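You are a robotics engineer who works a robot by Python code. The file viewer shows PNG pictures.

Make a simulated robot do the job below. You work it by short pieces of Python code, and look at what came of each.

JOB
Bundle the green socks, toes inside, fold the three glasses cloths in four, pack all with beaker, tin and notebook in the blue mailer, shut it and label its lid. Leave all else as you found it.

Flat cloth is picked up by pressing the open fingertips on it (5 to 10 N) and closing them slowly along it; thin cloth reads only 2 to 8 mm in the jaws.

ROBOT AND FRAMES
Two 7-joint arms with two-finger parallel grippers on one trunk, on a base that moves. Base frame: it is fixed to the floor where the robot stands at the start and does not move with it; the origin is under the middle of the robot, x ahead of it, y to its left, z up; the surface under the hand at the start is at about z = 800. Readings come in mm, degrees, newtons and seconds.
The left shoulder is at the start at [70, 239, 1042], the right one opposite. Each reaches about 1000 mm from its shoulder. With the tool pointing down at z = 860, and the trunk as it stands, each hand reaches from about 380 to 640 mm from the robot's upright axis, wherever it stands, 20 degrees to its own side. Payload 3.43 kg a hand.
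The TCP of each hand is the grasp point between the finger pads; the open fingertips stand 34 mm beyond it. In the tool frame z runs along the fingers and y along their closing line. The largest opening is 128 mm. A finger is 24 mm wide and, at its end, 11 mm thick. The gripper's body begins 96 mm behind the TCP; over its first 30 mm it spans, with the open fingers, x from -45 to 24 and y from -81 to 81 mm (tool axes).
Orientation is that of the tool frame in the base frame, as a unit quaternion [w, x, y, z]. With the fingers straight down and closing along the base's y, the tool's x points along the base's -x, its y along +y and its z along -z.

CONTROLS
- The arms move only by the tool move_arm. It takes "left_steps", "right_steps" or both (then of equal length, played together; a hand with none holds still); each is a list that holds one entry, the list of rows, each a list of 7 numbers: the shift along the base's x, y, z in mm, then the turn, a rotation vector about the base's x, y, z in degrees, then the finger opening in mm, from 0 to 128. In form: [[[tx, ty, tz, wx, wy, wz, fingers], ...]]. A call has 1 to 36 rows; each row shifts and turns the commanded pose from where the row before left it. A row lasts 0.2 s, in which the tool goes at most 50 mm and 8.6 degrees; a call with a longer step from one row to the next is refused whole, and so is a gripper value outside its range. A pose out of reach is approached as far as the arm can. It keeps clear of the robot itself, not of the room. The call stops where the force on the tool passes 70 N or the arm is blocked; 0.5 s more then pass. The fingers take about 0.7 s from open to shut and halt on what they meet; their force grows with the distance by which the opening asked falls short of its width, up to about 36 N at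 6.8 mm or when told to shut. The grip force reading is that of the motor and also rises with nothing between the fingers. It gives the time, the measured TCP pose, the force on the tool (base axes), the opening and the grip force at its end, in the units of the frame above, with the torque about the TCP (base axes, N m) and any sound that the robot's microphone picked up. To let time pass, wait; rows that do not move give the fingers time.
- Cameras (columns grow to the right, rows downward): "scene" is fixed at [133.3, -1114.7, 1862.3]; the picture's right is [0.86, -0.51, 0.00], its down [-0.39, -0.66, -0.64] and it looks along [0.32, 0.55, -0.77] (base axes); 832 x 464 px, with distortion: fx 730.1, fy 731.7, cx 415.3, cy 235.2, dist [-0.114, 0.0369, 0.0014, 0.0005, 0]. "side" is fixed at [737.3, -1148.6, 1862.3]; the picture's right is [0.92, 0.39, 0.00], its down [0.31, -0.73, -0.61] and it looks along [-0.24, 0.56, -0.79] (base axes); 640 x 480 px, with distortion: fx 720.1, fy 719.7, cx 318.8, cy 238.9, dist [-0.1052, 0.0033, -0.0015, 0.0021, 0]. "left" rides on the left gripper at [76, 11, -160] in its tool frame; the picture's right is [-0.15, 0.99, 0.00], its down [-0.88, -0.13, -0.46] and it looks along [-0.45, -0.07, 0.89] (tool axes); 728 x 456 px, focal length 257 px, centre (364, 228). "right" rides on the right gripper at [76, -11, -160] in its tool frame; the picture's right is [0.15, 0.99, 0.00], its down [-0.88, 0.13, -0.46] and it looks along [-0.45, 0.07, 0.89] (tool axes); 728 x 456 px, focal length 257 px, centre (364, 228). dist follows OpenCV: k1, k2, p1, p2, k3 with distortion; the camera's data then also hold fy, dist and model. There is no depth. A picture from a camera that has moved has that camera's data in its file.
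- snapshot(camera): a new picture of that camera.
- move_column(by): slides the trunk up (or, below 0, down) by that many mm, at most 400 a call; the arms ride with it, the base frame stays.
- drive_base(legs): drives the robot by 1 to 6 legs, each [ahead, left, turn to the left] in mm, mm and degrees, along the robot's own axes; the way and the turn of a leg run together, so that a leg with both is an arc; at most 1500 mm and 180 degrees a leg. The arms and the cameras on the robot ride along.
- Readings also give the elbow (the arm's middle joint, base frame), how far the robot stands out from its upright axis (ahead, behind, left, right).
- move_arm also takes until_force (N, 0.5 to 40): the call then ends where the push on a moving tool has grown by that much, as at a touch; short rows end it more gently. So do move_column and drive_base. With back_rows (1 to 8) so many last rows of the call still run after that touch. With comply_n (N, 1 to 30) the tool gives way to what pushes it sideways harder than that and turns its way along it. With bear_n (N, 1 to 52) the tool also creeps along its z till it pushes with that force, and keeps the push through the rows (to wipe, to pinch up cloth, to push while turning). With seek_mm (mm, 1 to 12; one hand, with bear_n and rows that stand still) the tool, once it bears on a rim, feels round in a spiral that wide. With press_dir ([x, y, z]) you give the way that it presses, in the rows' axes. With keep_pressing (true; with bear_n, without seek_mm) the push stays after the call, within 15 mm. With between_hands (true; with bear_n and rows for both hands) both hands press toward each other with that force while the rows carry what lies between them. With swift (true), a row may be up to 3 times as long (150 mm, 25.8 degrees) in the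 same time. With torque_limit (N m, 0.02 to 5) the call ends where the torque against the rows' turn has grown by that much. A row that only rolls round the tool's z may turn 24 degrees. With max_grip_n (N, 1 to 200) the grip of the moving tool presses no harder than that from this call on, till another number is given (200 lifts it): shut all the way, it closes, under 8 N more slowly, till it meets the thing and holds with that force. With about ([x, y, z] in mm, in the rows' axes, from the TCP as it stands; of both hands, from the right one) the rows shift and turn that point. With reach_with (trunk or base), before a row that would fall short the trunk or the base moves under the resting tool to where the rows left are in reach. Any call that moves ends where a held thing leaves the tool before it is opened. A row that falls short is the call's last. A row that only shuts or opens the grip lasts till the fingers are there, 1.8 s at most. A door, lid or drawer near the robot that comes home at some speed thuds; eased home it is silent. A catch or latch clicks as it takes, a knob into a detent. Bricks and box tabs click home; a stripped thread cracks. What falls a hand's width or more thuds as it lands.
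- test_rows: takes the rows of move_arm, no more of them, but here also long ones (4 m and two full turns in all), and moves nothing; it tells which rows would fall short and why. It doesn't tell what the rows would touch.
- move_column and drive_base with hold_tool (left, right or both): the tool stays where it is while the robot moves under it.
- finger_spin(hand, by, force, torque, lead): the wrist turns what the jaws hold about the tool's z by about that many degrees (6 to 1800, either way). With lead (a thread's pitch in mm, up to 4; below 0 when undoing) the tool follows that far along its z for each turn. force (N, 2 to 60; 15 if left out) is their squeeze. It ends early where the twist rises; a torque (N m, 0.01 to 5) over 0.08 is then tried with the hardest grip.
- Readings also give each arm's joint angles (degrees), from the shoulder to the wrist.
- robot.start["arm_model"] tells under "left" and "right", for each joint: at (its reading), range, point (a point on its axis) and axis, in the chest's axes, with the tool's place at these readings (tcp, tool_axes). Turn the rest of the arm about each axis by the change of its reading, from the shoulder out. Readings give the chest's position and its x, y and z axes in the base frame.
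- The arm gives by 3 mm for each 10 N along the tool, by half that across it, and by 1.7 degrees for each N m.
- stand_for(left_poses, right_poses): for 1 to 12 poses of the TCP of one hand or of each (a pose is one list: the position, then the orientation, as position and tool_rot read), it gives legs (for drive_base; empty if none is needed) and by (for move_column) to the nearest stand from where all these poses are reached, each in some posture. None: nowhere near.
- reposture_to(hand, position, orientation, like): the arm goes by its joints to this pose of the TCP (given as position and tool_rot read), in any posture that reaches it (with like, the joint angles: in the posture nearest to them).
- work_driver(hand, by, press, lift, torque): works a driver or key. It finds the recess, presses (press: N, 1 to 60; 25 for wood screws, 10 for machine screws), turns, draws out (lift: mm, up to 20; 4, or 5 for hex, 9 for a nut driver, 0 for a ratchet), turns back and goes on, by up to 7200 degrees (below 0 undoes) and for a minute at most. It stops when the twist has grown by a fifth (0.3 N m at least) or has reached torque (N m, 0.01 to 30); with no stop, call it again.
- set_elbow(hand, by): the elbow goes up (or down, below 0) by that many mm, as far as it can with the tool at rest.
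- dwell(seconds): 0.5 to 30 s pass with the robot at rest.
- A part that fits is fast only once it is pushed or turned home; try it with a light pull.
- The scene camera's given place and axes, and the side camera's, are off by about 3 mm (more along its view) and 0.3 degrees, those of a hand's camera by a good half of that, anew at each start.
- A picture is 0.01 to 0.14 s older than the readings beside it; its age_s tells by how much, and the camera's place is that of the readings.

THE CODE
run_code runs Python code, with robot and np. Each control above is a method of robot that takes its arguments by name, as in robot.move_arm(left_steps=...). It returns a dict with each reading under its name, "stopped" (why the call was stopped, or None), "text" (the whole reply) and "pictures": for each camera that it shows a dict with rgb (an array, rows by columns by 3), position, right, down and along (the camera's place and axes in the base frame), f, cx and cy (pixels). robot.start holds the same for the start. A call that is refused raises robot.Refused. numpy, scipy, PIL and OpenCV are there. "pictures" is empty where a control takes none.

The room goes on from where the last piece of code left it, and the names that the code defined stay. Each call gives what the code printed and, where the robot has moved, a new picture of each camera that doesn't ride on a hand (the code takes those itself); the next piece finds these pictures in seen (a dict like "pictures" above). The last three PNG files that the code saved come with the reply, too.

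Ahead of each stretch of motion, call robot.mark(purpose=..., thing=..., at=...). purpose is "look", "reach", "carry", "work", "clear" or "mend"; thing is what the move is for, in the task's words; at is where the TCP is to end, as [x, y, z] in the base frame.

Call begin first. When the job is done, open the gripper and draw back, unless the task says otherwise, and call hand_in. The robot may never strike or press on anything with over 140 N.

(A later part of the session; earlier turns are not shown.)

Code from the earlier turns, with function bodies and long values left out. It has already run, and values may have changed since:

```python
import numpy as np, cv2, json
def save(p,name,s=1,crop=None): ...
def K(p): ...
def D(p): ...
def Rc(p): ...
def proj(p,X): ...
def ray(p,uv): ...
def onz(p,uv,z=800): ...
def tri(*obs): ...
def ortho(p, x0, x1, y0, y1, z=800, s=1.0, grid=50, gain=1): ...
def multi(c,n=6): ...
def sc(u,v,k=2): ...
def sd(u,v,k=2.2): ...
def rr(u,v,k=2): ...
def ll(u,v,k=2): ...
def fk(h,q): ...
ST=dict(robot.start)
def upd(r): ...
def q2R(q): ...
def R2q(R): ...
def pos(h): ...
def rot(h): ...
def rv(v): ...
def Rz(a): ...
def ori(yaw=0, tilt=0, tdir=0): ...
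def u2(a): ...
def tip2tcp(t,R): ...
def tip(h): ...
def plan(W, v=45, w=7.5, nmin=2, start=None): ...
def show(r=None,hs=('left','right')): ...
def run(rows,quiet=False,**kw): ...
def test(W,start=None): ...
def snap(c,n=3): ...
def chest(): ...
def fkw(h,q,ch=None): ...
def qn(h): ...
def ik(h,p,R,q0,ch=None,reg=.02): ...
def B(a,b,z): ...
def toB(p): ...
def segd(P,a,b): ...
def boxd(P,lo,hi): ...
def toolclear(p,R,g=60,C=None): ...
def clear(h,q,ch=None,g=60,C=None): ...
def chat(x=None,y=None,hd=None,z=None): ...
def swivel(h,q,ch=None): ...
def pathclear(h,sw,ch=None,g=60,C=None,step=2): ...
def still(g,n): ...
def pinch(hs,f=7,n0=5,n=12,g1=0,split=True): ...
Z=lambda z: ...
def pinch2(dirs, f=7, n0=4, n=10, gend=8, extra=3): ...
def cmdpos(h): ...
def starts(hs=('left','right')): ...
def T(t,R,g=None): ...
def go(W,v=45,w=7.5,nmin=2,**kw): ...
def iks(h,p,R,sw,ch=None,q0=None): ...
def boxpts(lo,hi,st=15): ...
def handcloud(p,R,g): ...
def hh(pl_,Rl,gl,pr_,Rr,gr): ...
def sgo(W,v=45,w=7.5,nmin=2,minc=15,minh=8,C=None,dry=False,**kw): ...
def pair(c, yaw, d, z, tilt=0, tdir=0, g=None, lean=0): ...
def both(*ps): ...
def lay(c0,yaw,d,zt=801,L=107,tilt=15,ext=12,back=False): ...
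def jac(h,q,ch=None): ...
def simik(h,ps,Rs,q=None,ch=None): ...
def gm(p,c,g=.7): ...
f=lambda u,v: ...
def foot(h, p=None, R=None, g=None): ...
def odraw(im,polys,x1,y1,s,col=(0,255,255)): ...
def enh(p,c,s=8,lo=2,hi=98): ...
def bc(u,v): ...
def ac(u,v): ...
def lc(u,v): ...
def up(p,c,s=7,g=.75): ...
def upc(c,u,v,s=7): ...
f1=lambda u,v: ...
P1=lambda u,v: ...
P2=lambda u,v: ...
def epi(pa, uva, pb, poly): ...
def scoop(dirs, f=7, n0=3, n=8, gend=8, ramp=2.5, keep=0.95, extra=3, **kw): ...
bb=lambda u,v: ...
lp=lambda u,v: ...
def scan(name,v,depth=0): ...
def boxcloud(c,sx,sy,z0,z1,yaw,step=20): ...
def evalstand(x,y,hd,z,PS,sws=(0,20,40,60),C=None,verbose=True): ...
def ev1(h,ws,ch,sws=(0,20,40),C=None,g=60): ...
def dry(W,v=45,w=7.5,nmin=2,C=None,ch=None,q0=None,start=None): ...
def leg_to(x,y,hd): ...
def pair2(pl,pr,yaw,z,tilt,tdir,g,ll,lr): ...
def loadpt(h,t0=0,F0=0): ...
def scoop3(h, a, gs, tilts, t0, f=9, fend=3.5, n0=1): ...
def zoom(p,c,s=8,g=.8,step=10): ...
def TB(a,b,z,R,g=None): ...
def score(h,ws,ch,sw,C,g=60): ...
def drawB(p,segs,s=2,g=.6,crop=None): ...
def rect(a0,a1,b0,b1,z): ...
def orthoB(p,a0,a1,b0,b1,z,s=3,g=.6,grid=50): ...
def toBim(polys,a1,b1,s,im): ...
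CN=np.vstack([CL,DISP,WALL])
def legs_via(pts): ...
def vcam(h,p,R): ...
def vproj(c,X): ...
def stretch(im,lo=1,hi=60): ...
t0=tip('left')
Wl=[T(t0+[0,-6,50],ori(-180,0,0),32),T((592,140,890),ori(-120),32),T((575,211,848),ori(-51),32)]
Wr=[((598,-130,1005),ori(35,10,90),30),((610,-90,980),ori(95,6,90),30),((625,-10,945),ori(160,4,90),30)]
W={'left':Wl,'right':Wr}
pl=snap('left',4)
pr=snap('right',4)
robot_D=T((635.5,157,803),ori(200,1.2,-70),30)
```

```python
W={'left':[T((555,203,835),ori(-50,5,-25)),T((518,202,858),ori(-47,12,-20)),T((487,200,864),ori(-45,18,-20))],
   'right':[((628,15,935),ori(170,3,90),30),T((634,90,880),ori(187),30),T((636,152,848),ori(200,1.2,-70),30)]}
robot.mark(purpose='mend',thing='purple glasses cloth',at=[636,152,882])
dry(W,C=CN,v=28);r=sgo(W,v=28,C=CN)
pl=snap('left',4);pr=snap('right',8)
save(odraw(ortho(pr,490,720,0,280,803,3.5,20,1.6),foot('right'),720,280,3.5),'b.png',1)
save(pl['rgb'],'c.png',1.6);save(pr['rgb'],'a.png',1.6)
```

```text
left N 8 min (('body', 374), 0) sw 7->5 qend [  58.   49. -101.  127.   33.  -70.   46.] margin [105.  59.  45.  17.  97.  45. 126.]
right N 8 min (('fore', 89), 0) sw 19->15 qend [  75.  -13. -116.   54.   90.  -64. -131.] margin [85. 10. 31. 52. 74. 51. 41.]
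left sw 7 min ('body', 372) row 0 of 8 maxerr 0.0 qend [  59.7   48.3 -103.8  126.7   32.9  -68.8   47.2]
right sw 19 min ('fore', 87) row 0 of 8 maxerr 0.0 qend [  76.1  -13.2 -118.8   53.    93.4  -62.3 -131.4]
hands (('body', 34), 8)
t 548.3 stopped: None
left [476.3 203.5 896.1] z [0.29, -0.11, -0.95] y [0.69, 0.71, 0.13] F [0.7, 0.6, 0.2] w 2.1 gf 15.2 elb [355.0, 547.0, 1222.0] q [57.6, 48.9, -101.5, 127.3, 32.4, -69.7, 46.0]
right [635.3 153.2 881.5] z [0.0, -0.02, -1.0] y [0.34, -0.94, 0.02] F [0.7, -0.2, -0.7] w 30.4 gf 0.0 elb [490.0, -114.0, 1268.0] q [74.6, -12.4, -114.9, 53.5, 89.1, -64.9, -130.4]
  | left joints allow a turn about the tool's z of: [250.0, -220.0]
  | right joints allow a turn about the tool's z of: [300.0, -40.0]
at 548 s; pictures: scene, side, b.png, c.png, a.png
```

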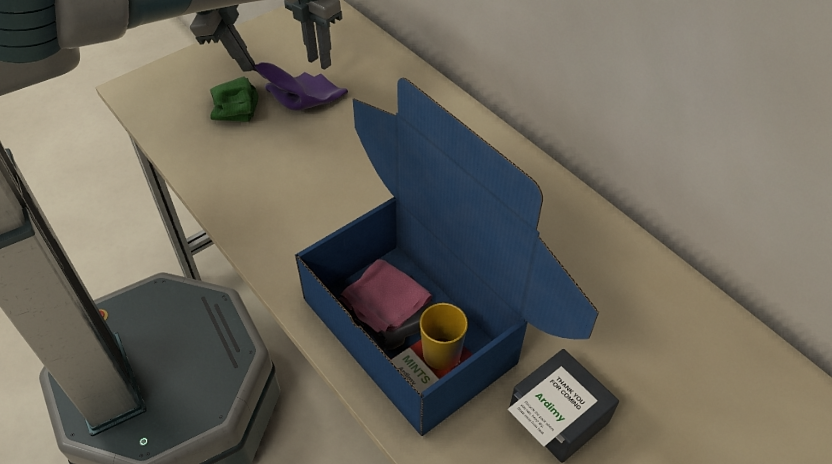

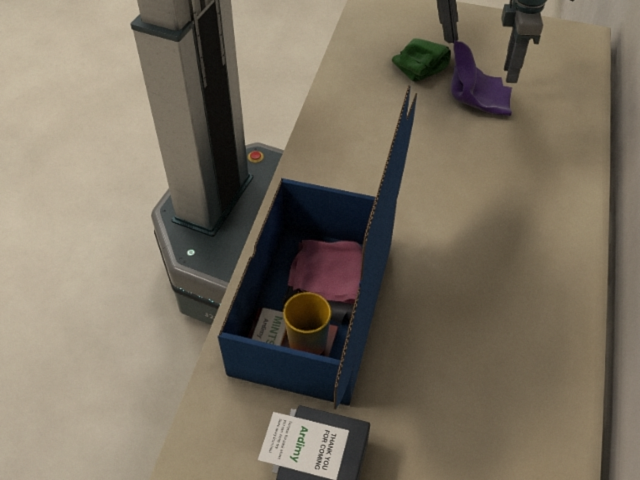

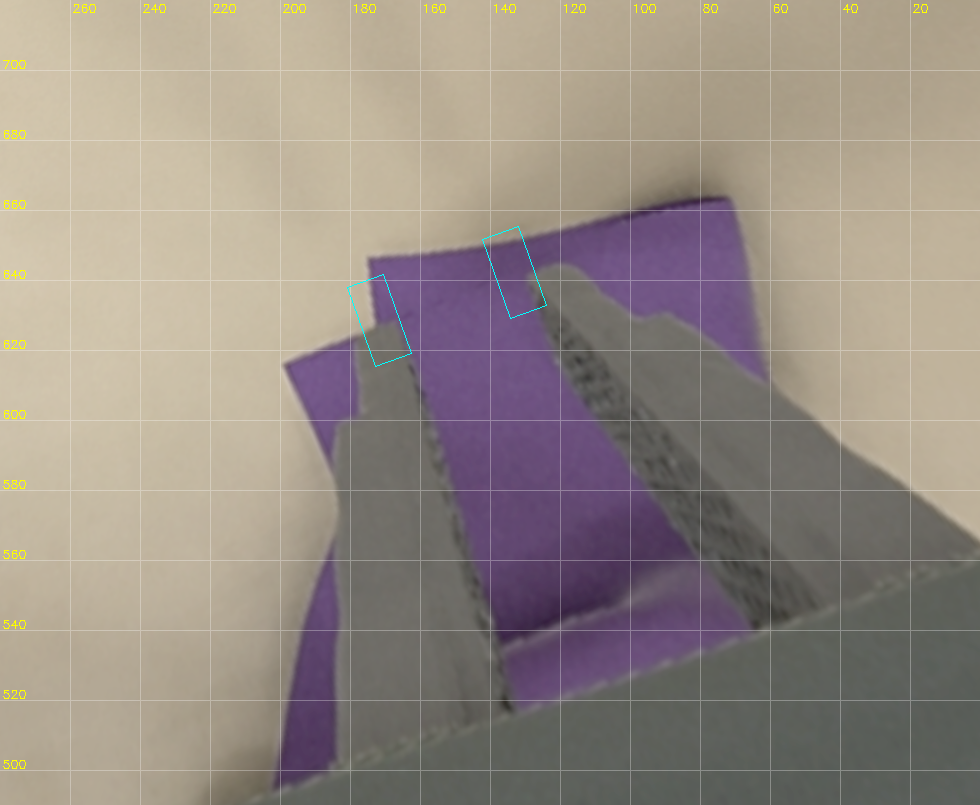

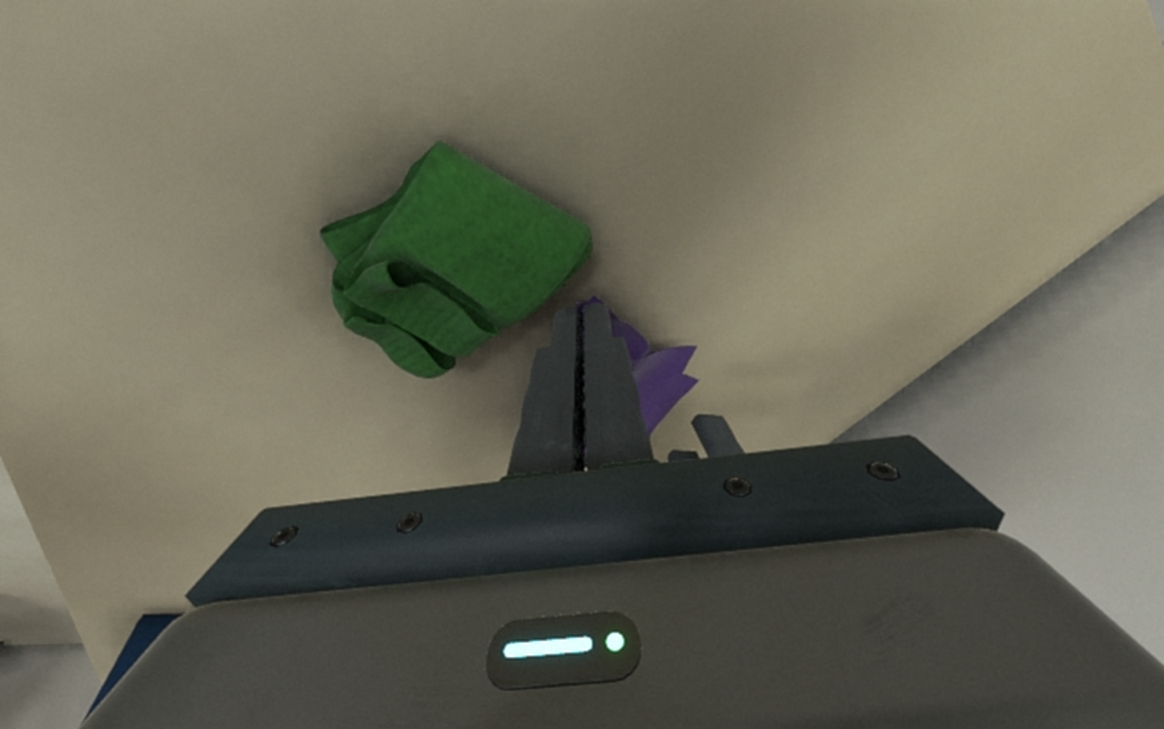

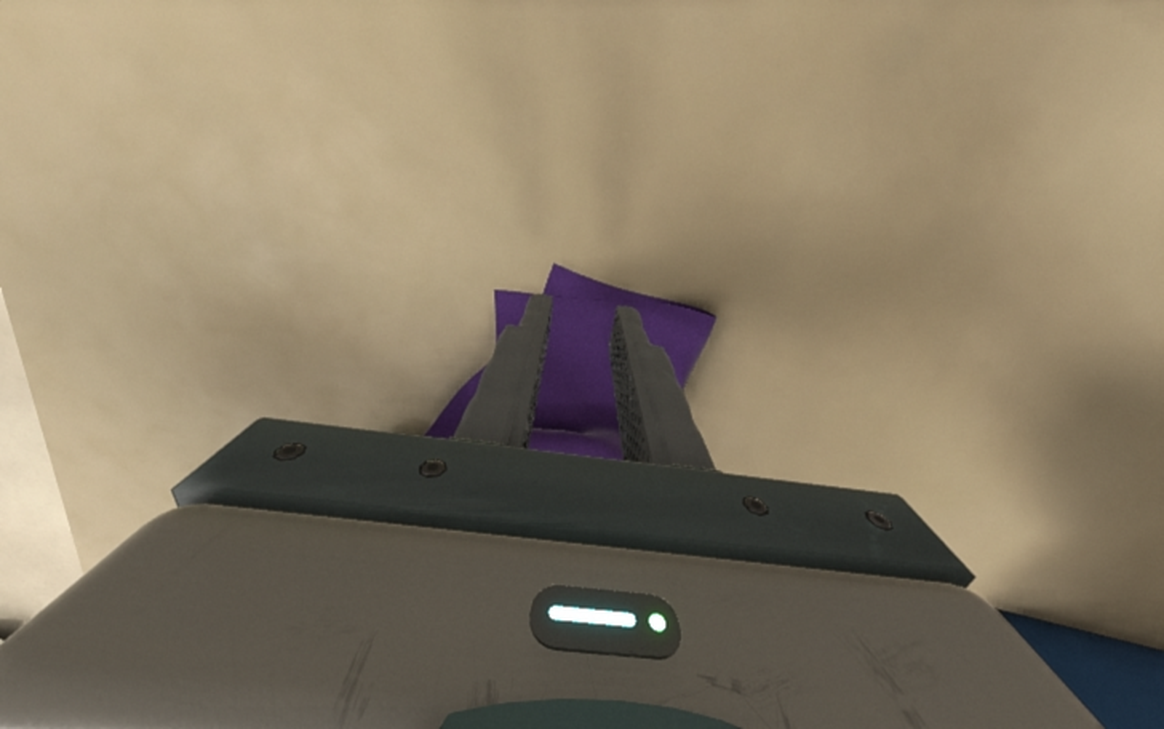

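```python
gD=T((605.2,188.8,804),ori(203.5,1.2,-66.5),30)
tl=tip('left');print(tl)
for yaw,lean,td in [(-45,18,-20),(-45,28,-15),(-45,32,-10),(-45,28,0),(-38,28,0),(-45,35,0)]:
    w=T(tl,ori(yaw,lean,td))
    print(yaw,lean,td,hh(w[0],w[1],0,gD[0],gD[1],30),hh(w[0],w[1],0,gD[0]+[0,0,40],gD[1],30))
ev1('right',{'D':gD},chat(),sws=(15,),C=CN)
```

```text
[486.2 199.8 863.8]
-45 18 -20 ('body', 2) ('body', 0)
-45 28 -15 ('body', 22) ('body', 19)
-45 32 -10 ('body', 35) ('body', 32)
-45 28 0 ('body', 33) ('body', 30)
-38 28 0 ('body', 31) ('body', 28)
-45 35 0 ('body', 50) ('body', 47)
right 15 D:up191(45,-134)
at 548 s; pictures: none, as the robot has not moved
```

```python
wl=T(tl+[1,0,0],ori(-45,28,-2))
W={'left':[T(tl,ori(-45,27,-3)),wl],'right':[T((607,186,832),ori(203,1.2,-66.5),30),gD]}
robot.mark(purpose='mend',thing='purple glasses cloth',at=list(map(float,gD[0])))
dry(W,C=CN,v=18);r=sgo(W,v=18,w=4,C=CN,quiet=True)
pr=snap('right',4)
save(odraw(ortho(pr,540,700,100,260,802,5,20,1.6),foot('right'),700,260,5),'a.png',1)
print(tip('right'),ST['right_wrist_force'])
```

```text
left N 6 min (('body', 390), 5) sw 5->2 qend [  53.   46. -104.  131.   15.  -81.   53.] margin [112.  69.  43.  13. 132.  34. 119.]
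right N 6 min (('fore', 179), 0) sw 14->12 qend [  69.  -18. -117.   47.   87.  -63. -134.] margin [95.  5. 30. 45. 75. 50. 38.]
left sw 5 min ('body', 388) row 6 of 6 maxerr 0.0 qend [  56.2   44.7 -107.7  130.1   15.2  -80.4   55.9]
right sw 14 min ('fore', 178) row 0 of 6 maxerr 0.0 qend [  69.5  -18.3 -118.6   45.9   89.5  -61.7 -134.3]
hands (('body', 21), 2)
[605.9 188.9 804. ] [0.5, 0.0, 0.1]
at 550 s; pictures: scene, side, a.png
```

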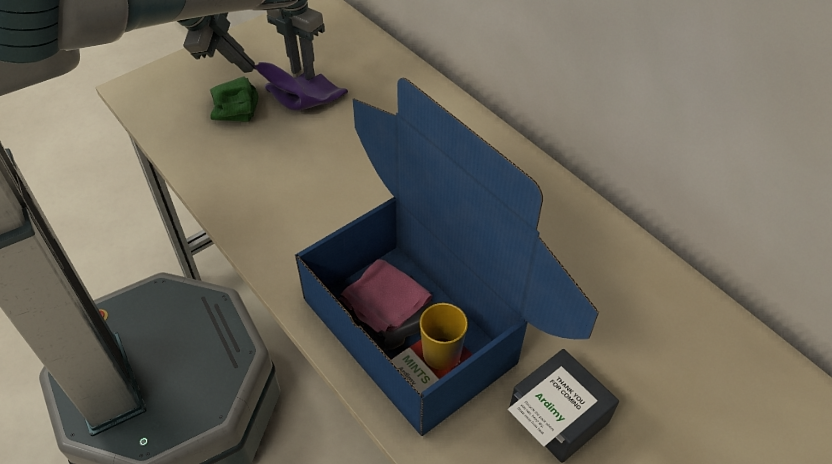

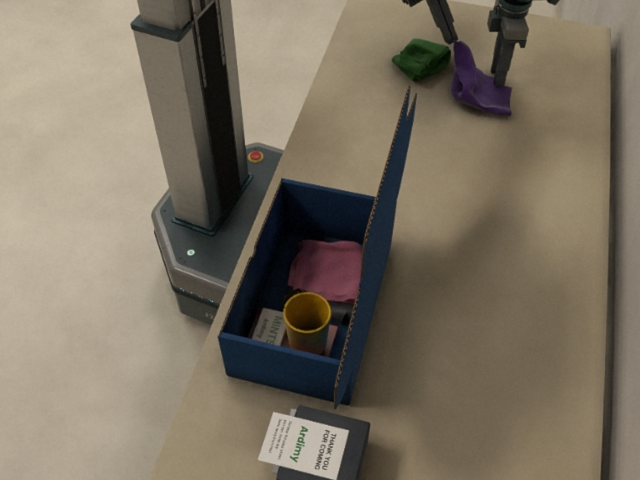

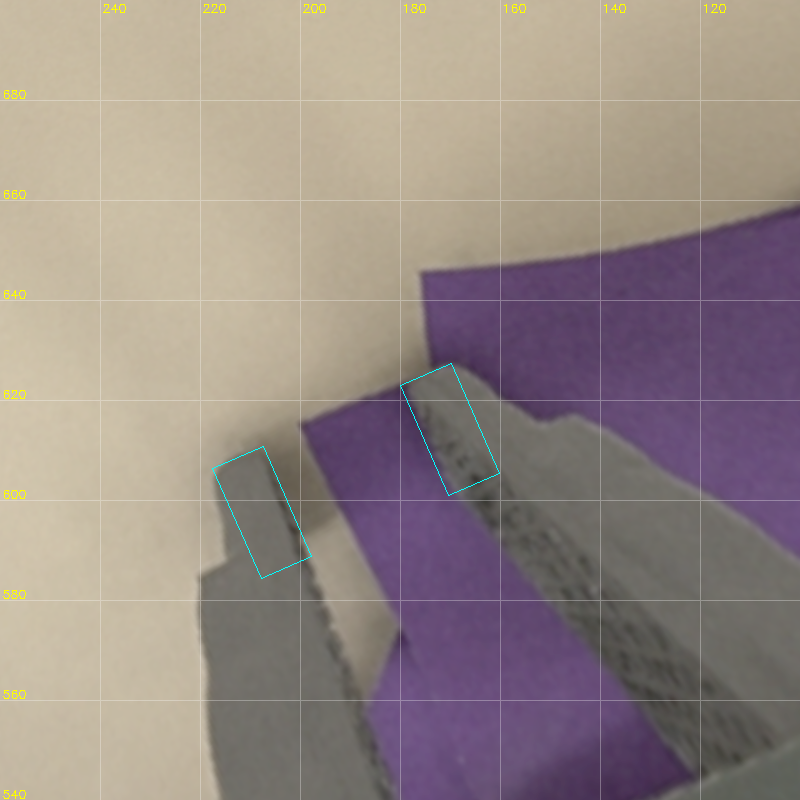

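```python
r=run({'right':scoop3('right',-66.5,[27,24,21,18,15,12,9],[1.7,2,2.2,2.5,2.8,3.2,3.6],1.2,n0=3)},bear_n=7,quiet=True)
r=run({'right':scoop3('right',-66.5,[5,0,0],[3.6,3.6,3.6],3.6,n0=0)},bear_n=2.5)
pr=snap('right',4);pl=snap('left',4)
save(zoom(pr,(290,140,440,280),6,0.6),'c.png',1)
```

```text
t 554.6 stopped: None
right [610.2 177.8 834.9] z [0.03, -0.05, -1.0] y [0.41, -0.91, 0.06] F [-0.4, 0.5, 2.4] w 1.7 gf 22.7 elb [464.0, -76.0, 1235.0] q [69.1, -17.8, -117.7, 46.7, 85.7, -63.6, -133.1]
  | right joints allow a turn about the tool's z of: [310.0, -30.0]
at 555 s; pictures: scene, side, c.png
```

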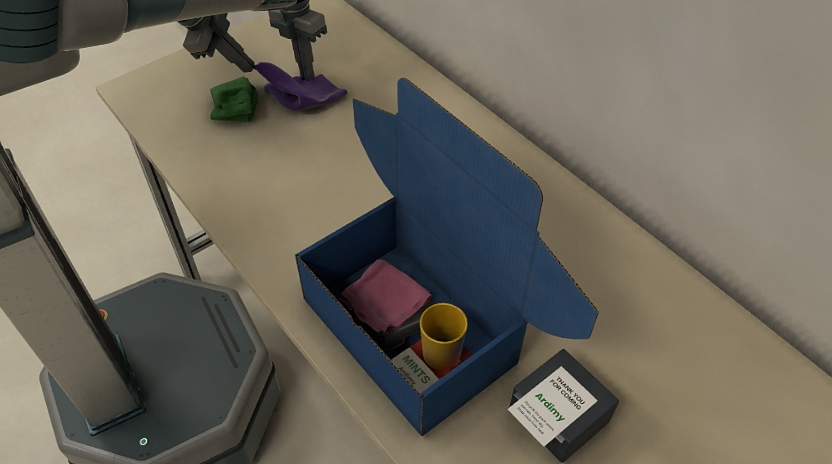

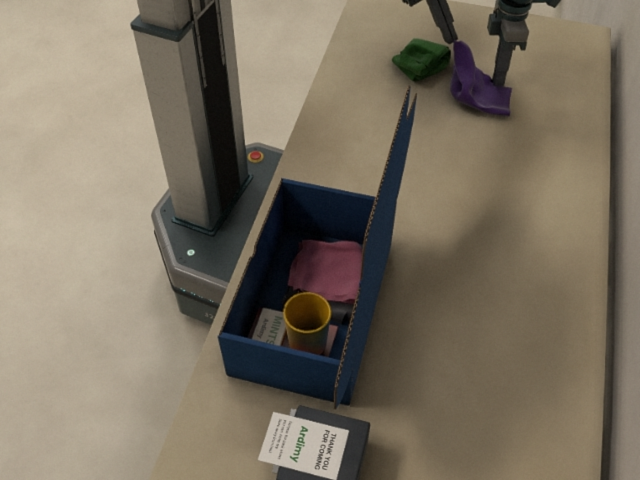

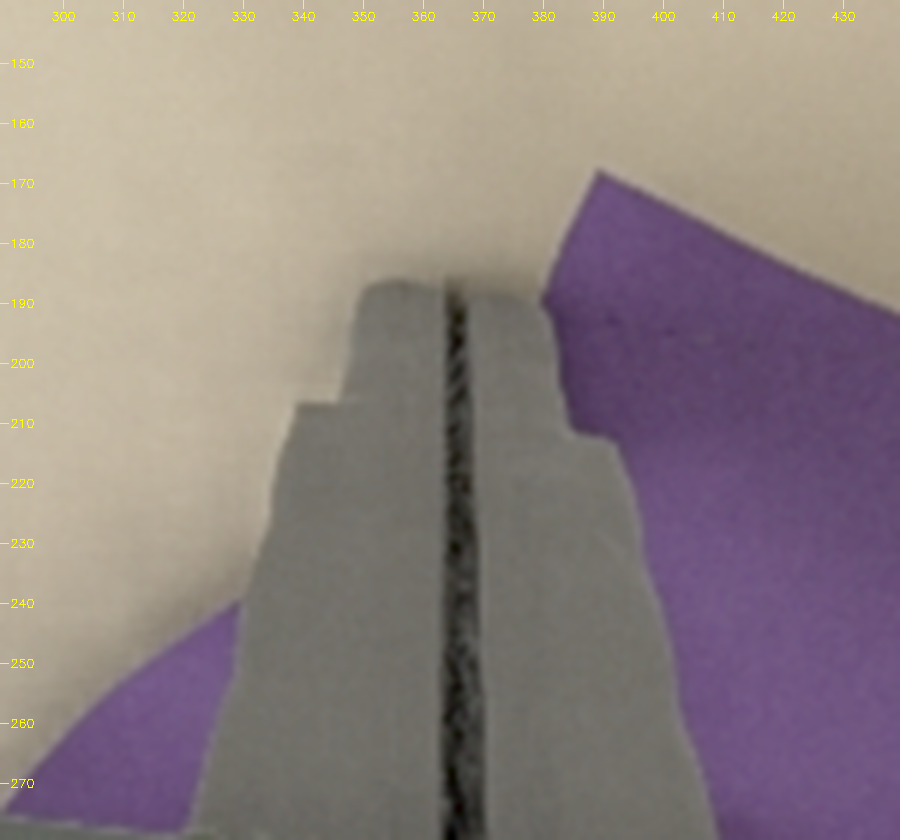

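```python
W={'left':[T((492,204,875),ori(-47,27,-5))],'right':[T((618,160,850),ori(196))]}
robot.mark(purpose='mend',thing='purple glasses cloth',at=[620,-7,1084])
r=sgo(W,v=22,C=CN)
pr=snap('right',4);pl=snap('left',4)
save(zoom(pr,(270,120,480,300),5,0.6),'c.png',1);save(zoom(pl,(300,130,510,310),5,0.6),'b.png',1)
```

```text
left sw 2 min ('body', 389) row 0 of 4 maxerr 0.0 qend [  53.1   47.3 -100.7  130.8   18.2  -79.1   48.4]
right sw 13 min ('fore', 173) row 4 of 4 maxerr 0.0 qend [  74.5  -11.2 -114.1   57.4   87.9  -64.1 -124. ]
hands (('body', 29), 2)
t 556.0 stopped: None
left [476.7 205.  905.7] z [0.45, -0.04, -0.89] y [0.66, 0.69, 0.3] F [0.8, 0.3, 0.0] w 2.1 gf 15.5 elb [351.0, 540.0, 1204.0] q [54.6, 47.5, -102.6, 131.4, 18.1, -78.7, 50.0]
right [618.8 159.9 883.3] z [-0.0, -0.0, -1.0] y [0.27, -0.96, 0.0] F [0.6, -0.3, -1.2] w 1.7 gf 22.3 elb [492.0, -121.0, 1266.0] q [74.3, -11.3, -113.4, 57.5, 87.2, -65.1, -123.5]
  | left joints allow a turn about the tool's z of: [260.0, -220.0]
  | right joints allow a turn about the tool's z of: [300.0, -40.0]
at 556 s; pictures: scene, side, c.png, b.png
```

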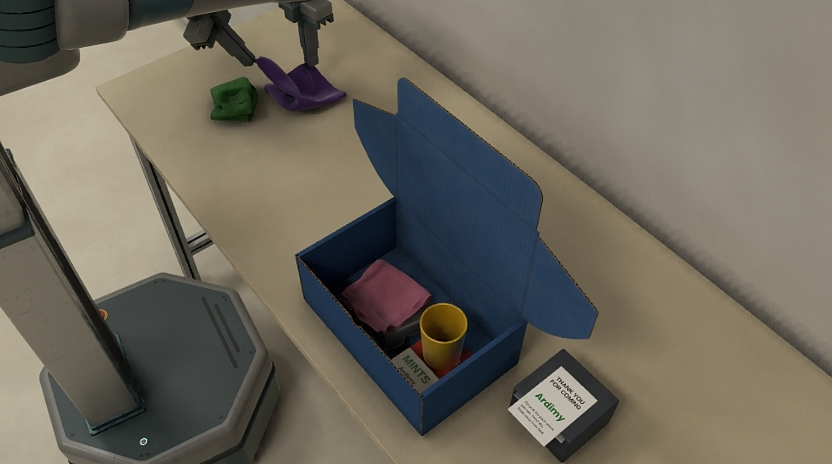

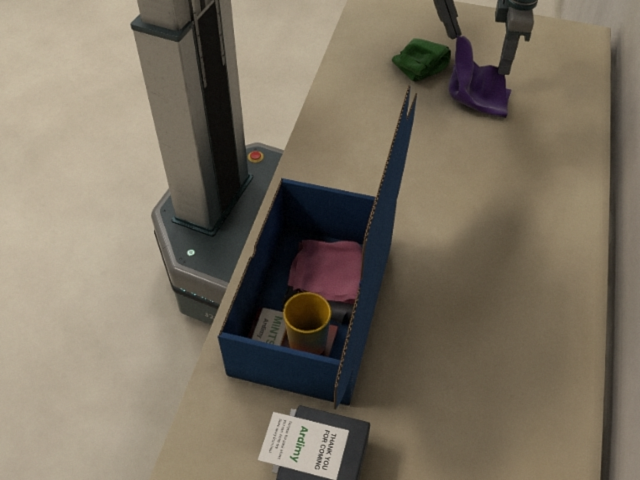

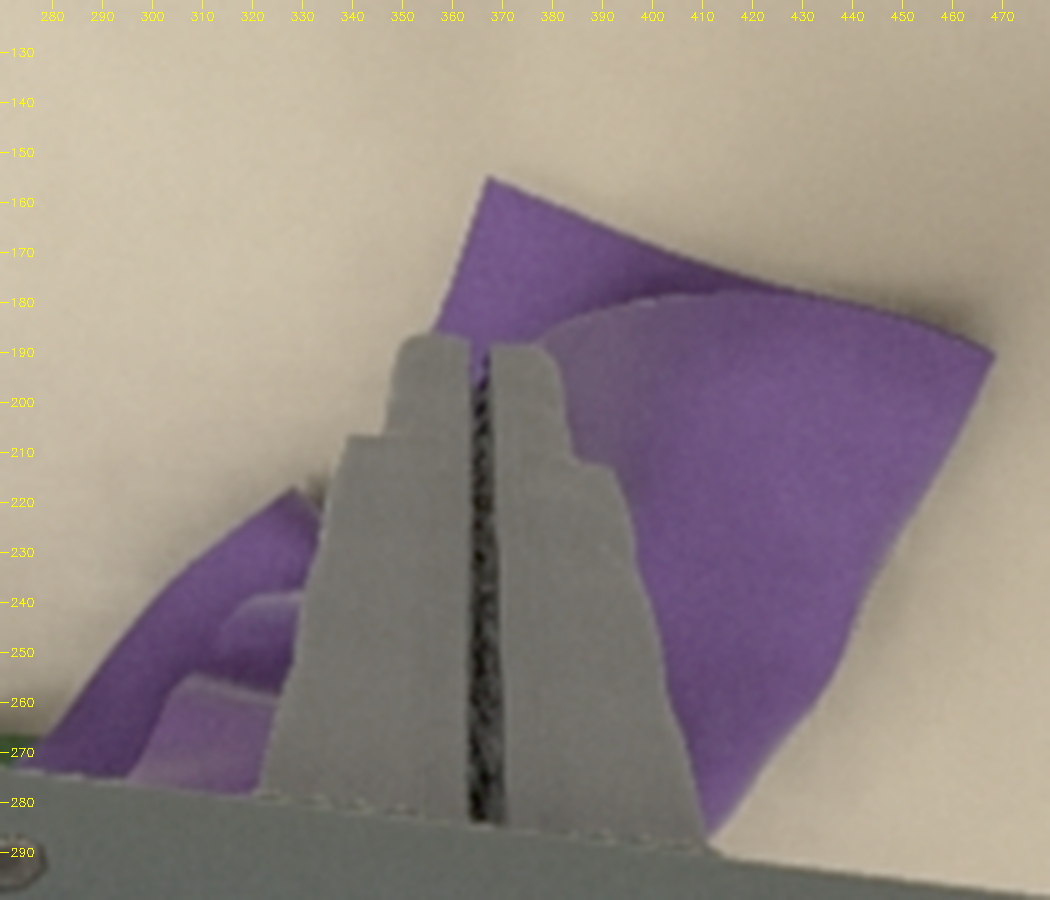

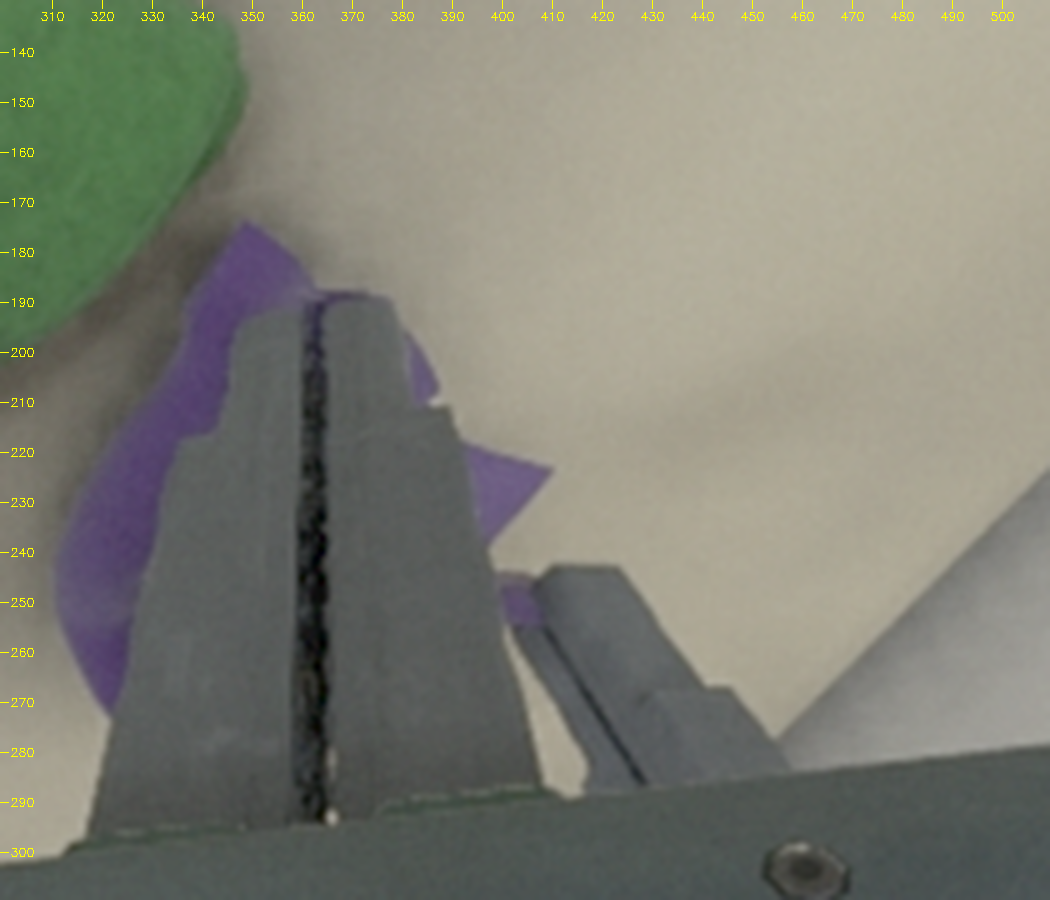

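```python
pe=pair((615,100),0,208,1058)
W={'left':[T((530,216,925),ori(-60,20,-20)),T((580,215,1000),ori(-78,8,-50)),pe[0]],
   'right':[T((632,95,920),ori(158)),T((624,25,1000),ori(116)),pe[1]]}
dry(W,C=CN,v=32);r=sgo(W,v=32,C=CN)
pr=snap('right',4);pl=snap('left',4)
save(pr['rgb'],'c.png',1.6);save(pl['rgb'],'b.png',1.6)
```

```text
left N 16 min (('body', 395), 0) sw 3->8 qend [  91.   39. -101.  106.   88.  -80.  -23.] margin [ 79.  62.  44.  13.  76.  35. 122.]
right N 16 min (('upper', 137), 9) sw 12->16 qend [  95.   15. -107.   96.   94.  -74.  -11.] margin [75. 12. 34. 48. 70. 41. 48.]
left sw 3 min ('body', 393) row 0 of 16 maxerr 0.0 qend [ 86.9  39.6 -95.3 105.4  85.6 -83.8 -23.5]
right sw 12 min ('upper', 125) row 10 of 16 maxerr 0.0 qend [  92.9   16.1 -103.9   95.4   91.6  -76.5  -11.5]
hands (('body', 36), 0)
t 559.8 stopped: None
left [ 615.3  204.9 1091.5] z [0.0, 0.0, -1.0] y [1.0, -0.01, 0.0] F [-0.7, 0.8, -0.9] w 2.1 gf 14.7 elb [449.0, 495.0, 1394.0] q [92.2, 39.9, -102.1, 106.6, 88.1, -79.3, -23.2]
right [ 615.    -4.1 1091.8] z [0.0, 0.0, -1.0] y [-1.0, 0.0, 0.0] F [0.5, 0.1, -0.5] w 1.7 gf 21.9 elb [515.0, -316.0, 1428.0] q [96.8, 15.1, -108.4, 96.3, 94.7, -72.6, -10.9]
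  | left joints allow a turn about the tool's z of: [140.0, -190.0]
  | right joints allow a turn about the tool's z of: [200.0, -160.0]
at 562 s; pictures: scene, side, c.png, b.png
```

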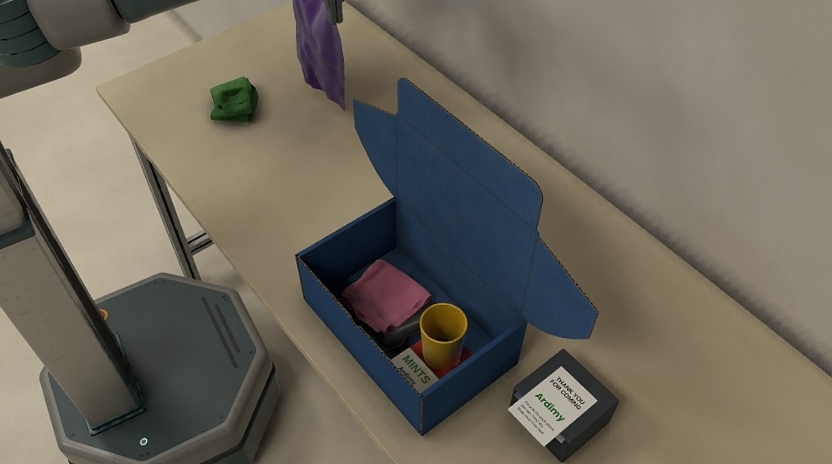

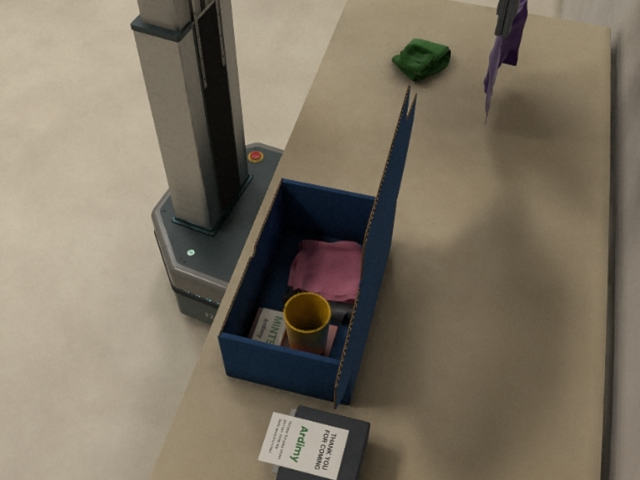

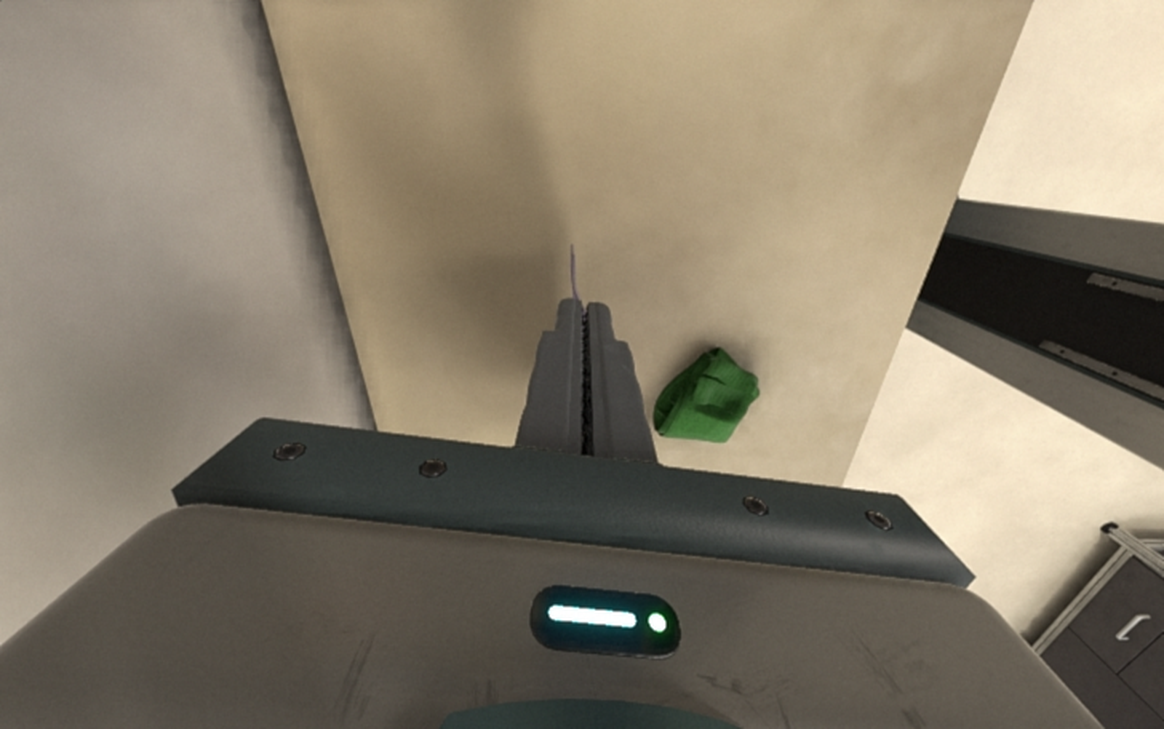

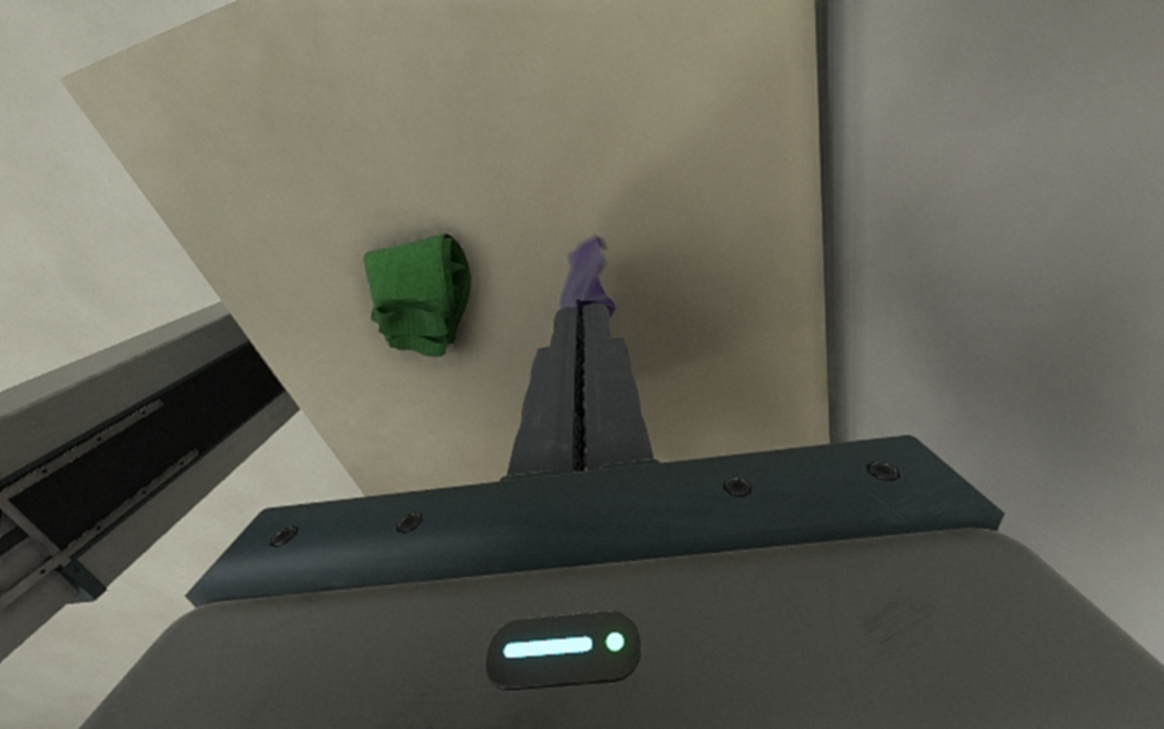

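```python
ps=snap('scene',8);pd=snap('side',8);pl=snap('left',8);pr=snap('right',8)
save(zoom(ps,(275,0,375,120),8,0.55),'a.png',1);save(zoom(pd,(460,0,560,130),8,0.55),'b.png',1)
save(np.hstack([zoom(pl,(330,130,400,210),8,0.55),zoom(pr,(330,130,400,210),8,0.55)]),'c.png',1)
```

```text
at 562 s; pictures: a.png, b.png, c.png
```

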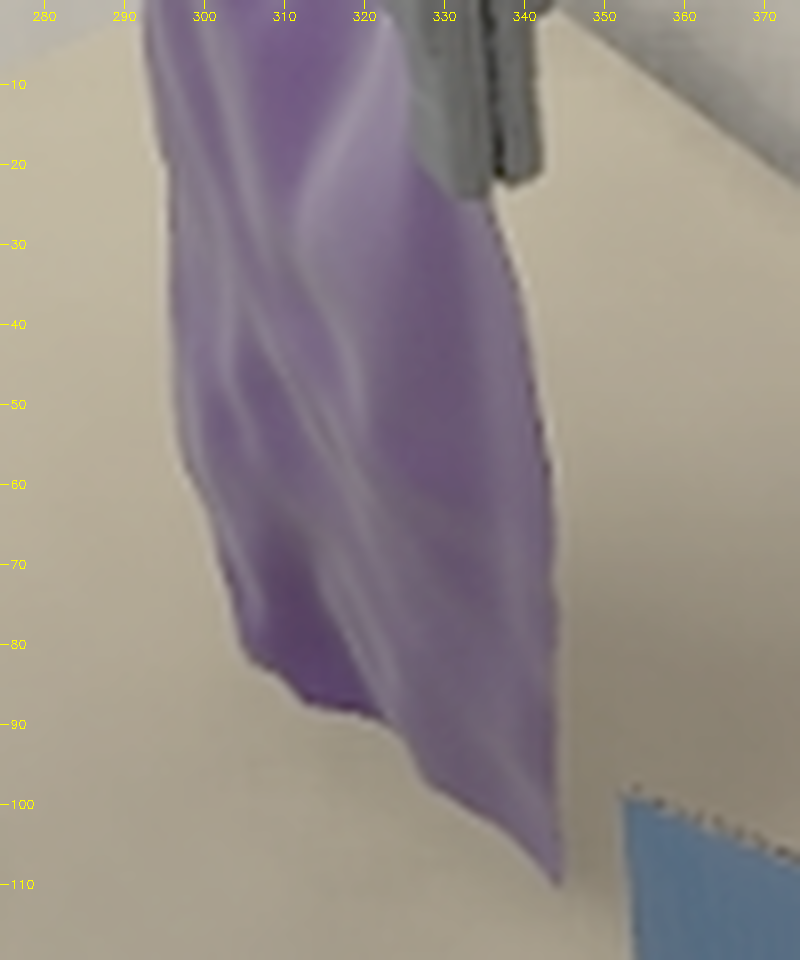

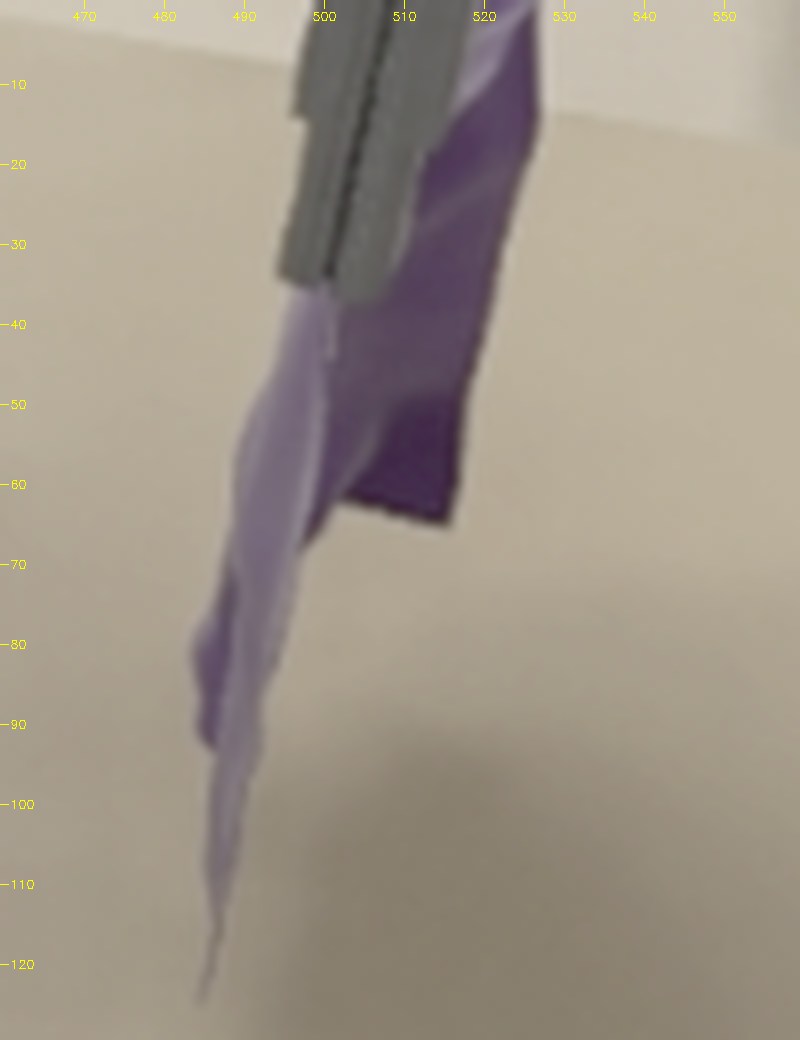

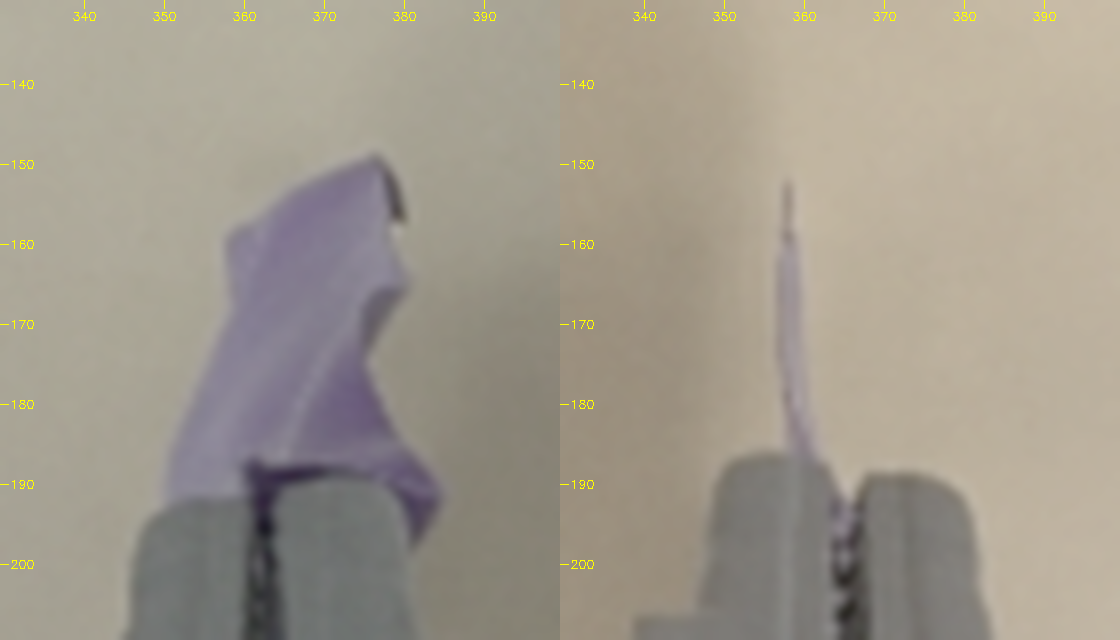

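```python
print(tri((ps,(344.3,110.3)),(pd,(484.8,124.8)),(pr,(357.8,152.2))))
for uv in [(379.7,157),(376.5,149),(380,165),(384.5,191.5)]:
    print(uv,tri((pd,(515.8,65.3)),(pl,uv)))
print(tri((pd,(527,15)),(pl,(384.5,191.5))))
print(tri((ps,(305.5,82)),(pl,(376.5,149))),tri((ps,(305.5,82)),(pl,(358,159))))
print(proj(ps,[[615,204.9,1057.5],[615,219,828],[615,-4,1057.7]]),proj(pd,[[615,204.9,1057.5],[615,219,828],[615,-4,1057.7]]),proj(pl,[[615,219,828],[615,219,940]]))
```

```text
(array([621.1,   2.5, 828.9]), [3.3, 1.4, 3.0])
(379.7, 157) (array([640.7, 194.1, 849.3]), [0.1, 0.1])
(376.5, 149) (array([638.8, 205.3, 840.8]), [0.6, 0.9])
(380, 165) (array([640.5, 183.8, 857.1]), [0.5, 0.8])
(384.5, 191.5) (array([642.2, 149.6, 882.8]), [0.9, 1.3])
(array([637.4, 185.9, 986.2]), [0.3, 0.6])
(array([623.1, 198.8, 778.2]), [7.0, 9.3]) (array([602.4, 184.9, 791.9]), [0.8, 1.0])
[[294.2 -25.4]
 [303.4  60.1]
 [338.3  22.9]] [[525.3 -22.4]
 [505.2  63.4]
 [501.1  34.3]] [[360.9 140.8]
 [360.2 155.1]]
at 562 s; pictures: none, as the robot has not moved
```

```python
W=both(pair((700,100),0,221,1046))
robot.mark(purpose='mend',thing='purple glasses cloth',at=list(map(float,W['left'][-1][0])))
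dry(W,C=CN,v=25);r=sgo(W,v=25,C=CN)
ps=snap('scene',8);pd=snap('side',8);pl=snap('left',8);pr=snap('right',8)
save(zoom(ps,(300,0,400,120),8,0.55),'a.png',1);save(zoom(pd,(495,0,595,140),7,0.55),'b.png',1)
save(np.hstack([zoom(pl,(330,130,400,210),8,0.55),zoom(pr,(330,130,400,210),8,0.55)]),'c.png',1)
```

```text
left N 5 min (('body', 430), 0) sw 9->9 qend [  90.   34. -101.   88.   91.  -79.  -36.] margin [ 78.  57.  45.  37.  73.  36. 136.]
right N 5 min (('fore', 164), 5) sw 17->16 qend [  94.   12. -108.   77.   98.  -74.  -26.] margin [ 73.  35.  39.  48.  66.  41. 146.]
left sw 9 min ('body', 427) row 0 of 5 maxerr 0.0 qend [  90.    33.4 -101.    86.8   90.4  -79.1  -36.4]
right sw 17 min ('fore', 164) row 5 of 5 maxerr 0.0 qend [  93.8   11.4 -108.4   76.5   98.1  -73.7  -26.9]
hands (('wrist', 109), 0)
t 563.1 stopped: None
left [ 700.   209.5 1080.2] z [0.0, -0.01, -1.0] y [1.0, 0.0, 0.0] F [-0.7, -1.5, -0.5] w 2.1 gf 15.5 elb [472.0, 459.0, 1382.0] q [89.5, 34.2, -100.3, 88.0, 89.7, -78.9, -35.6]
right [ 699.5  -10.5 1079.8] z [0.01, -0.0, -1.0] y [-1.0, -0.0, -0.01] F [0.2, 1.5, -0.7] w 1.7 gf 22.1 elb [521.0, -290.0, 1407.0] q [93.5, 11.5, -107.6, 77.7, 96.6, -74.2, -25.6]
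  | left joints allow a turn about the tool's z of: [130.0, -210.0]
  | right joints allow a turn about the tool's z of: [200.0, -140.0]
at 565 s; pictures: scene, side, a.png, b.png, c.png
```

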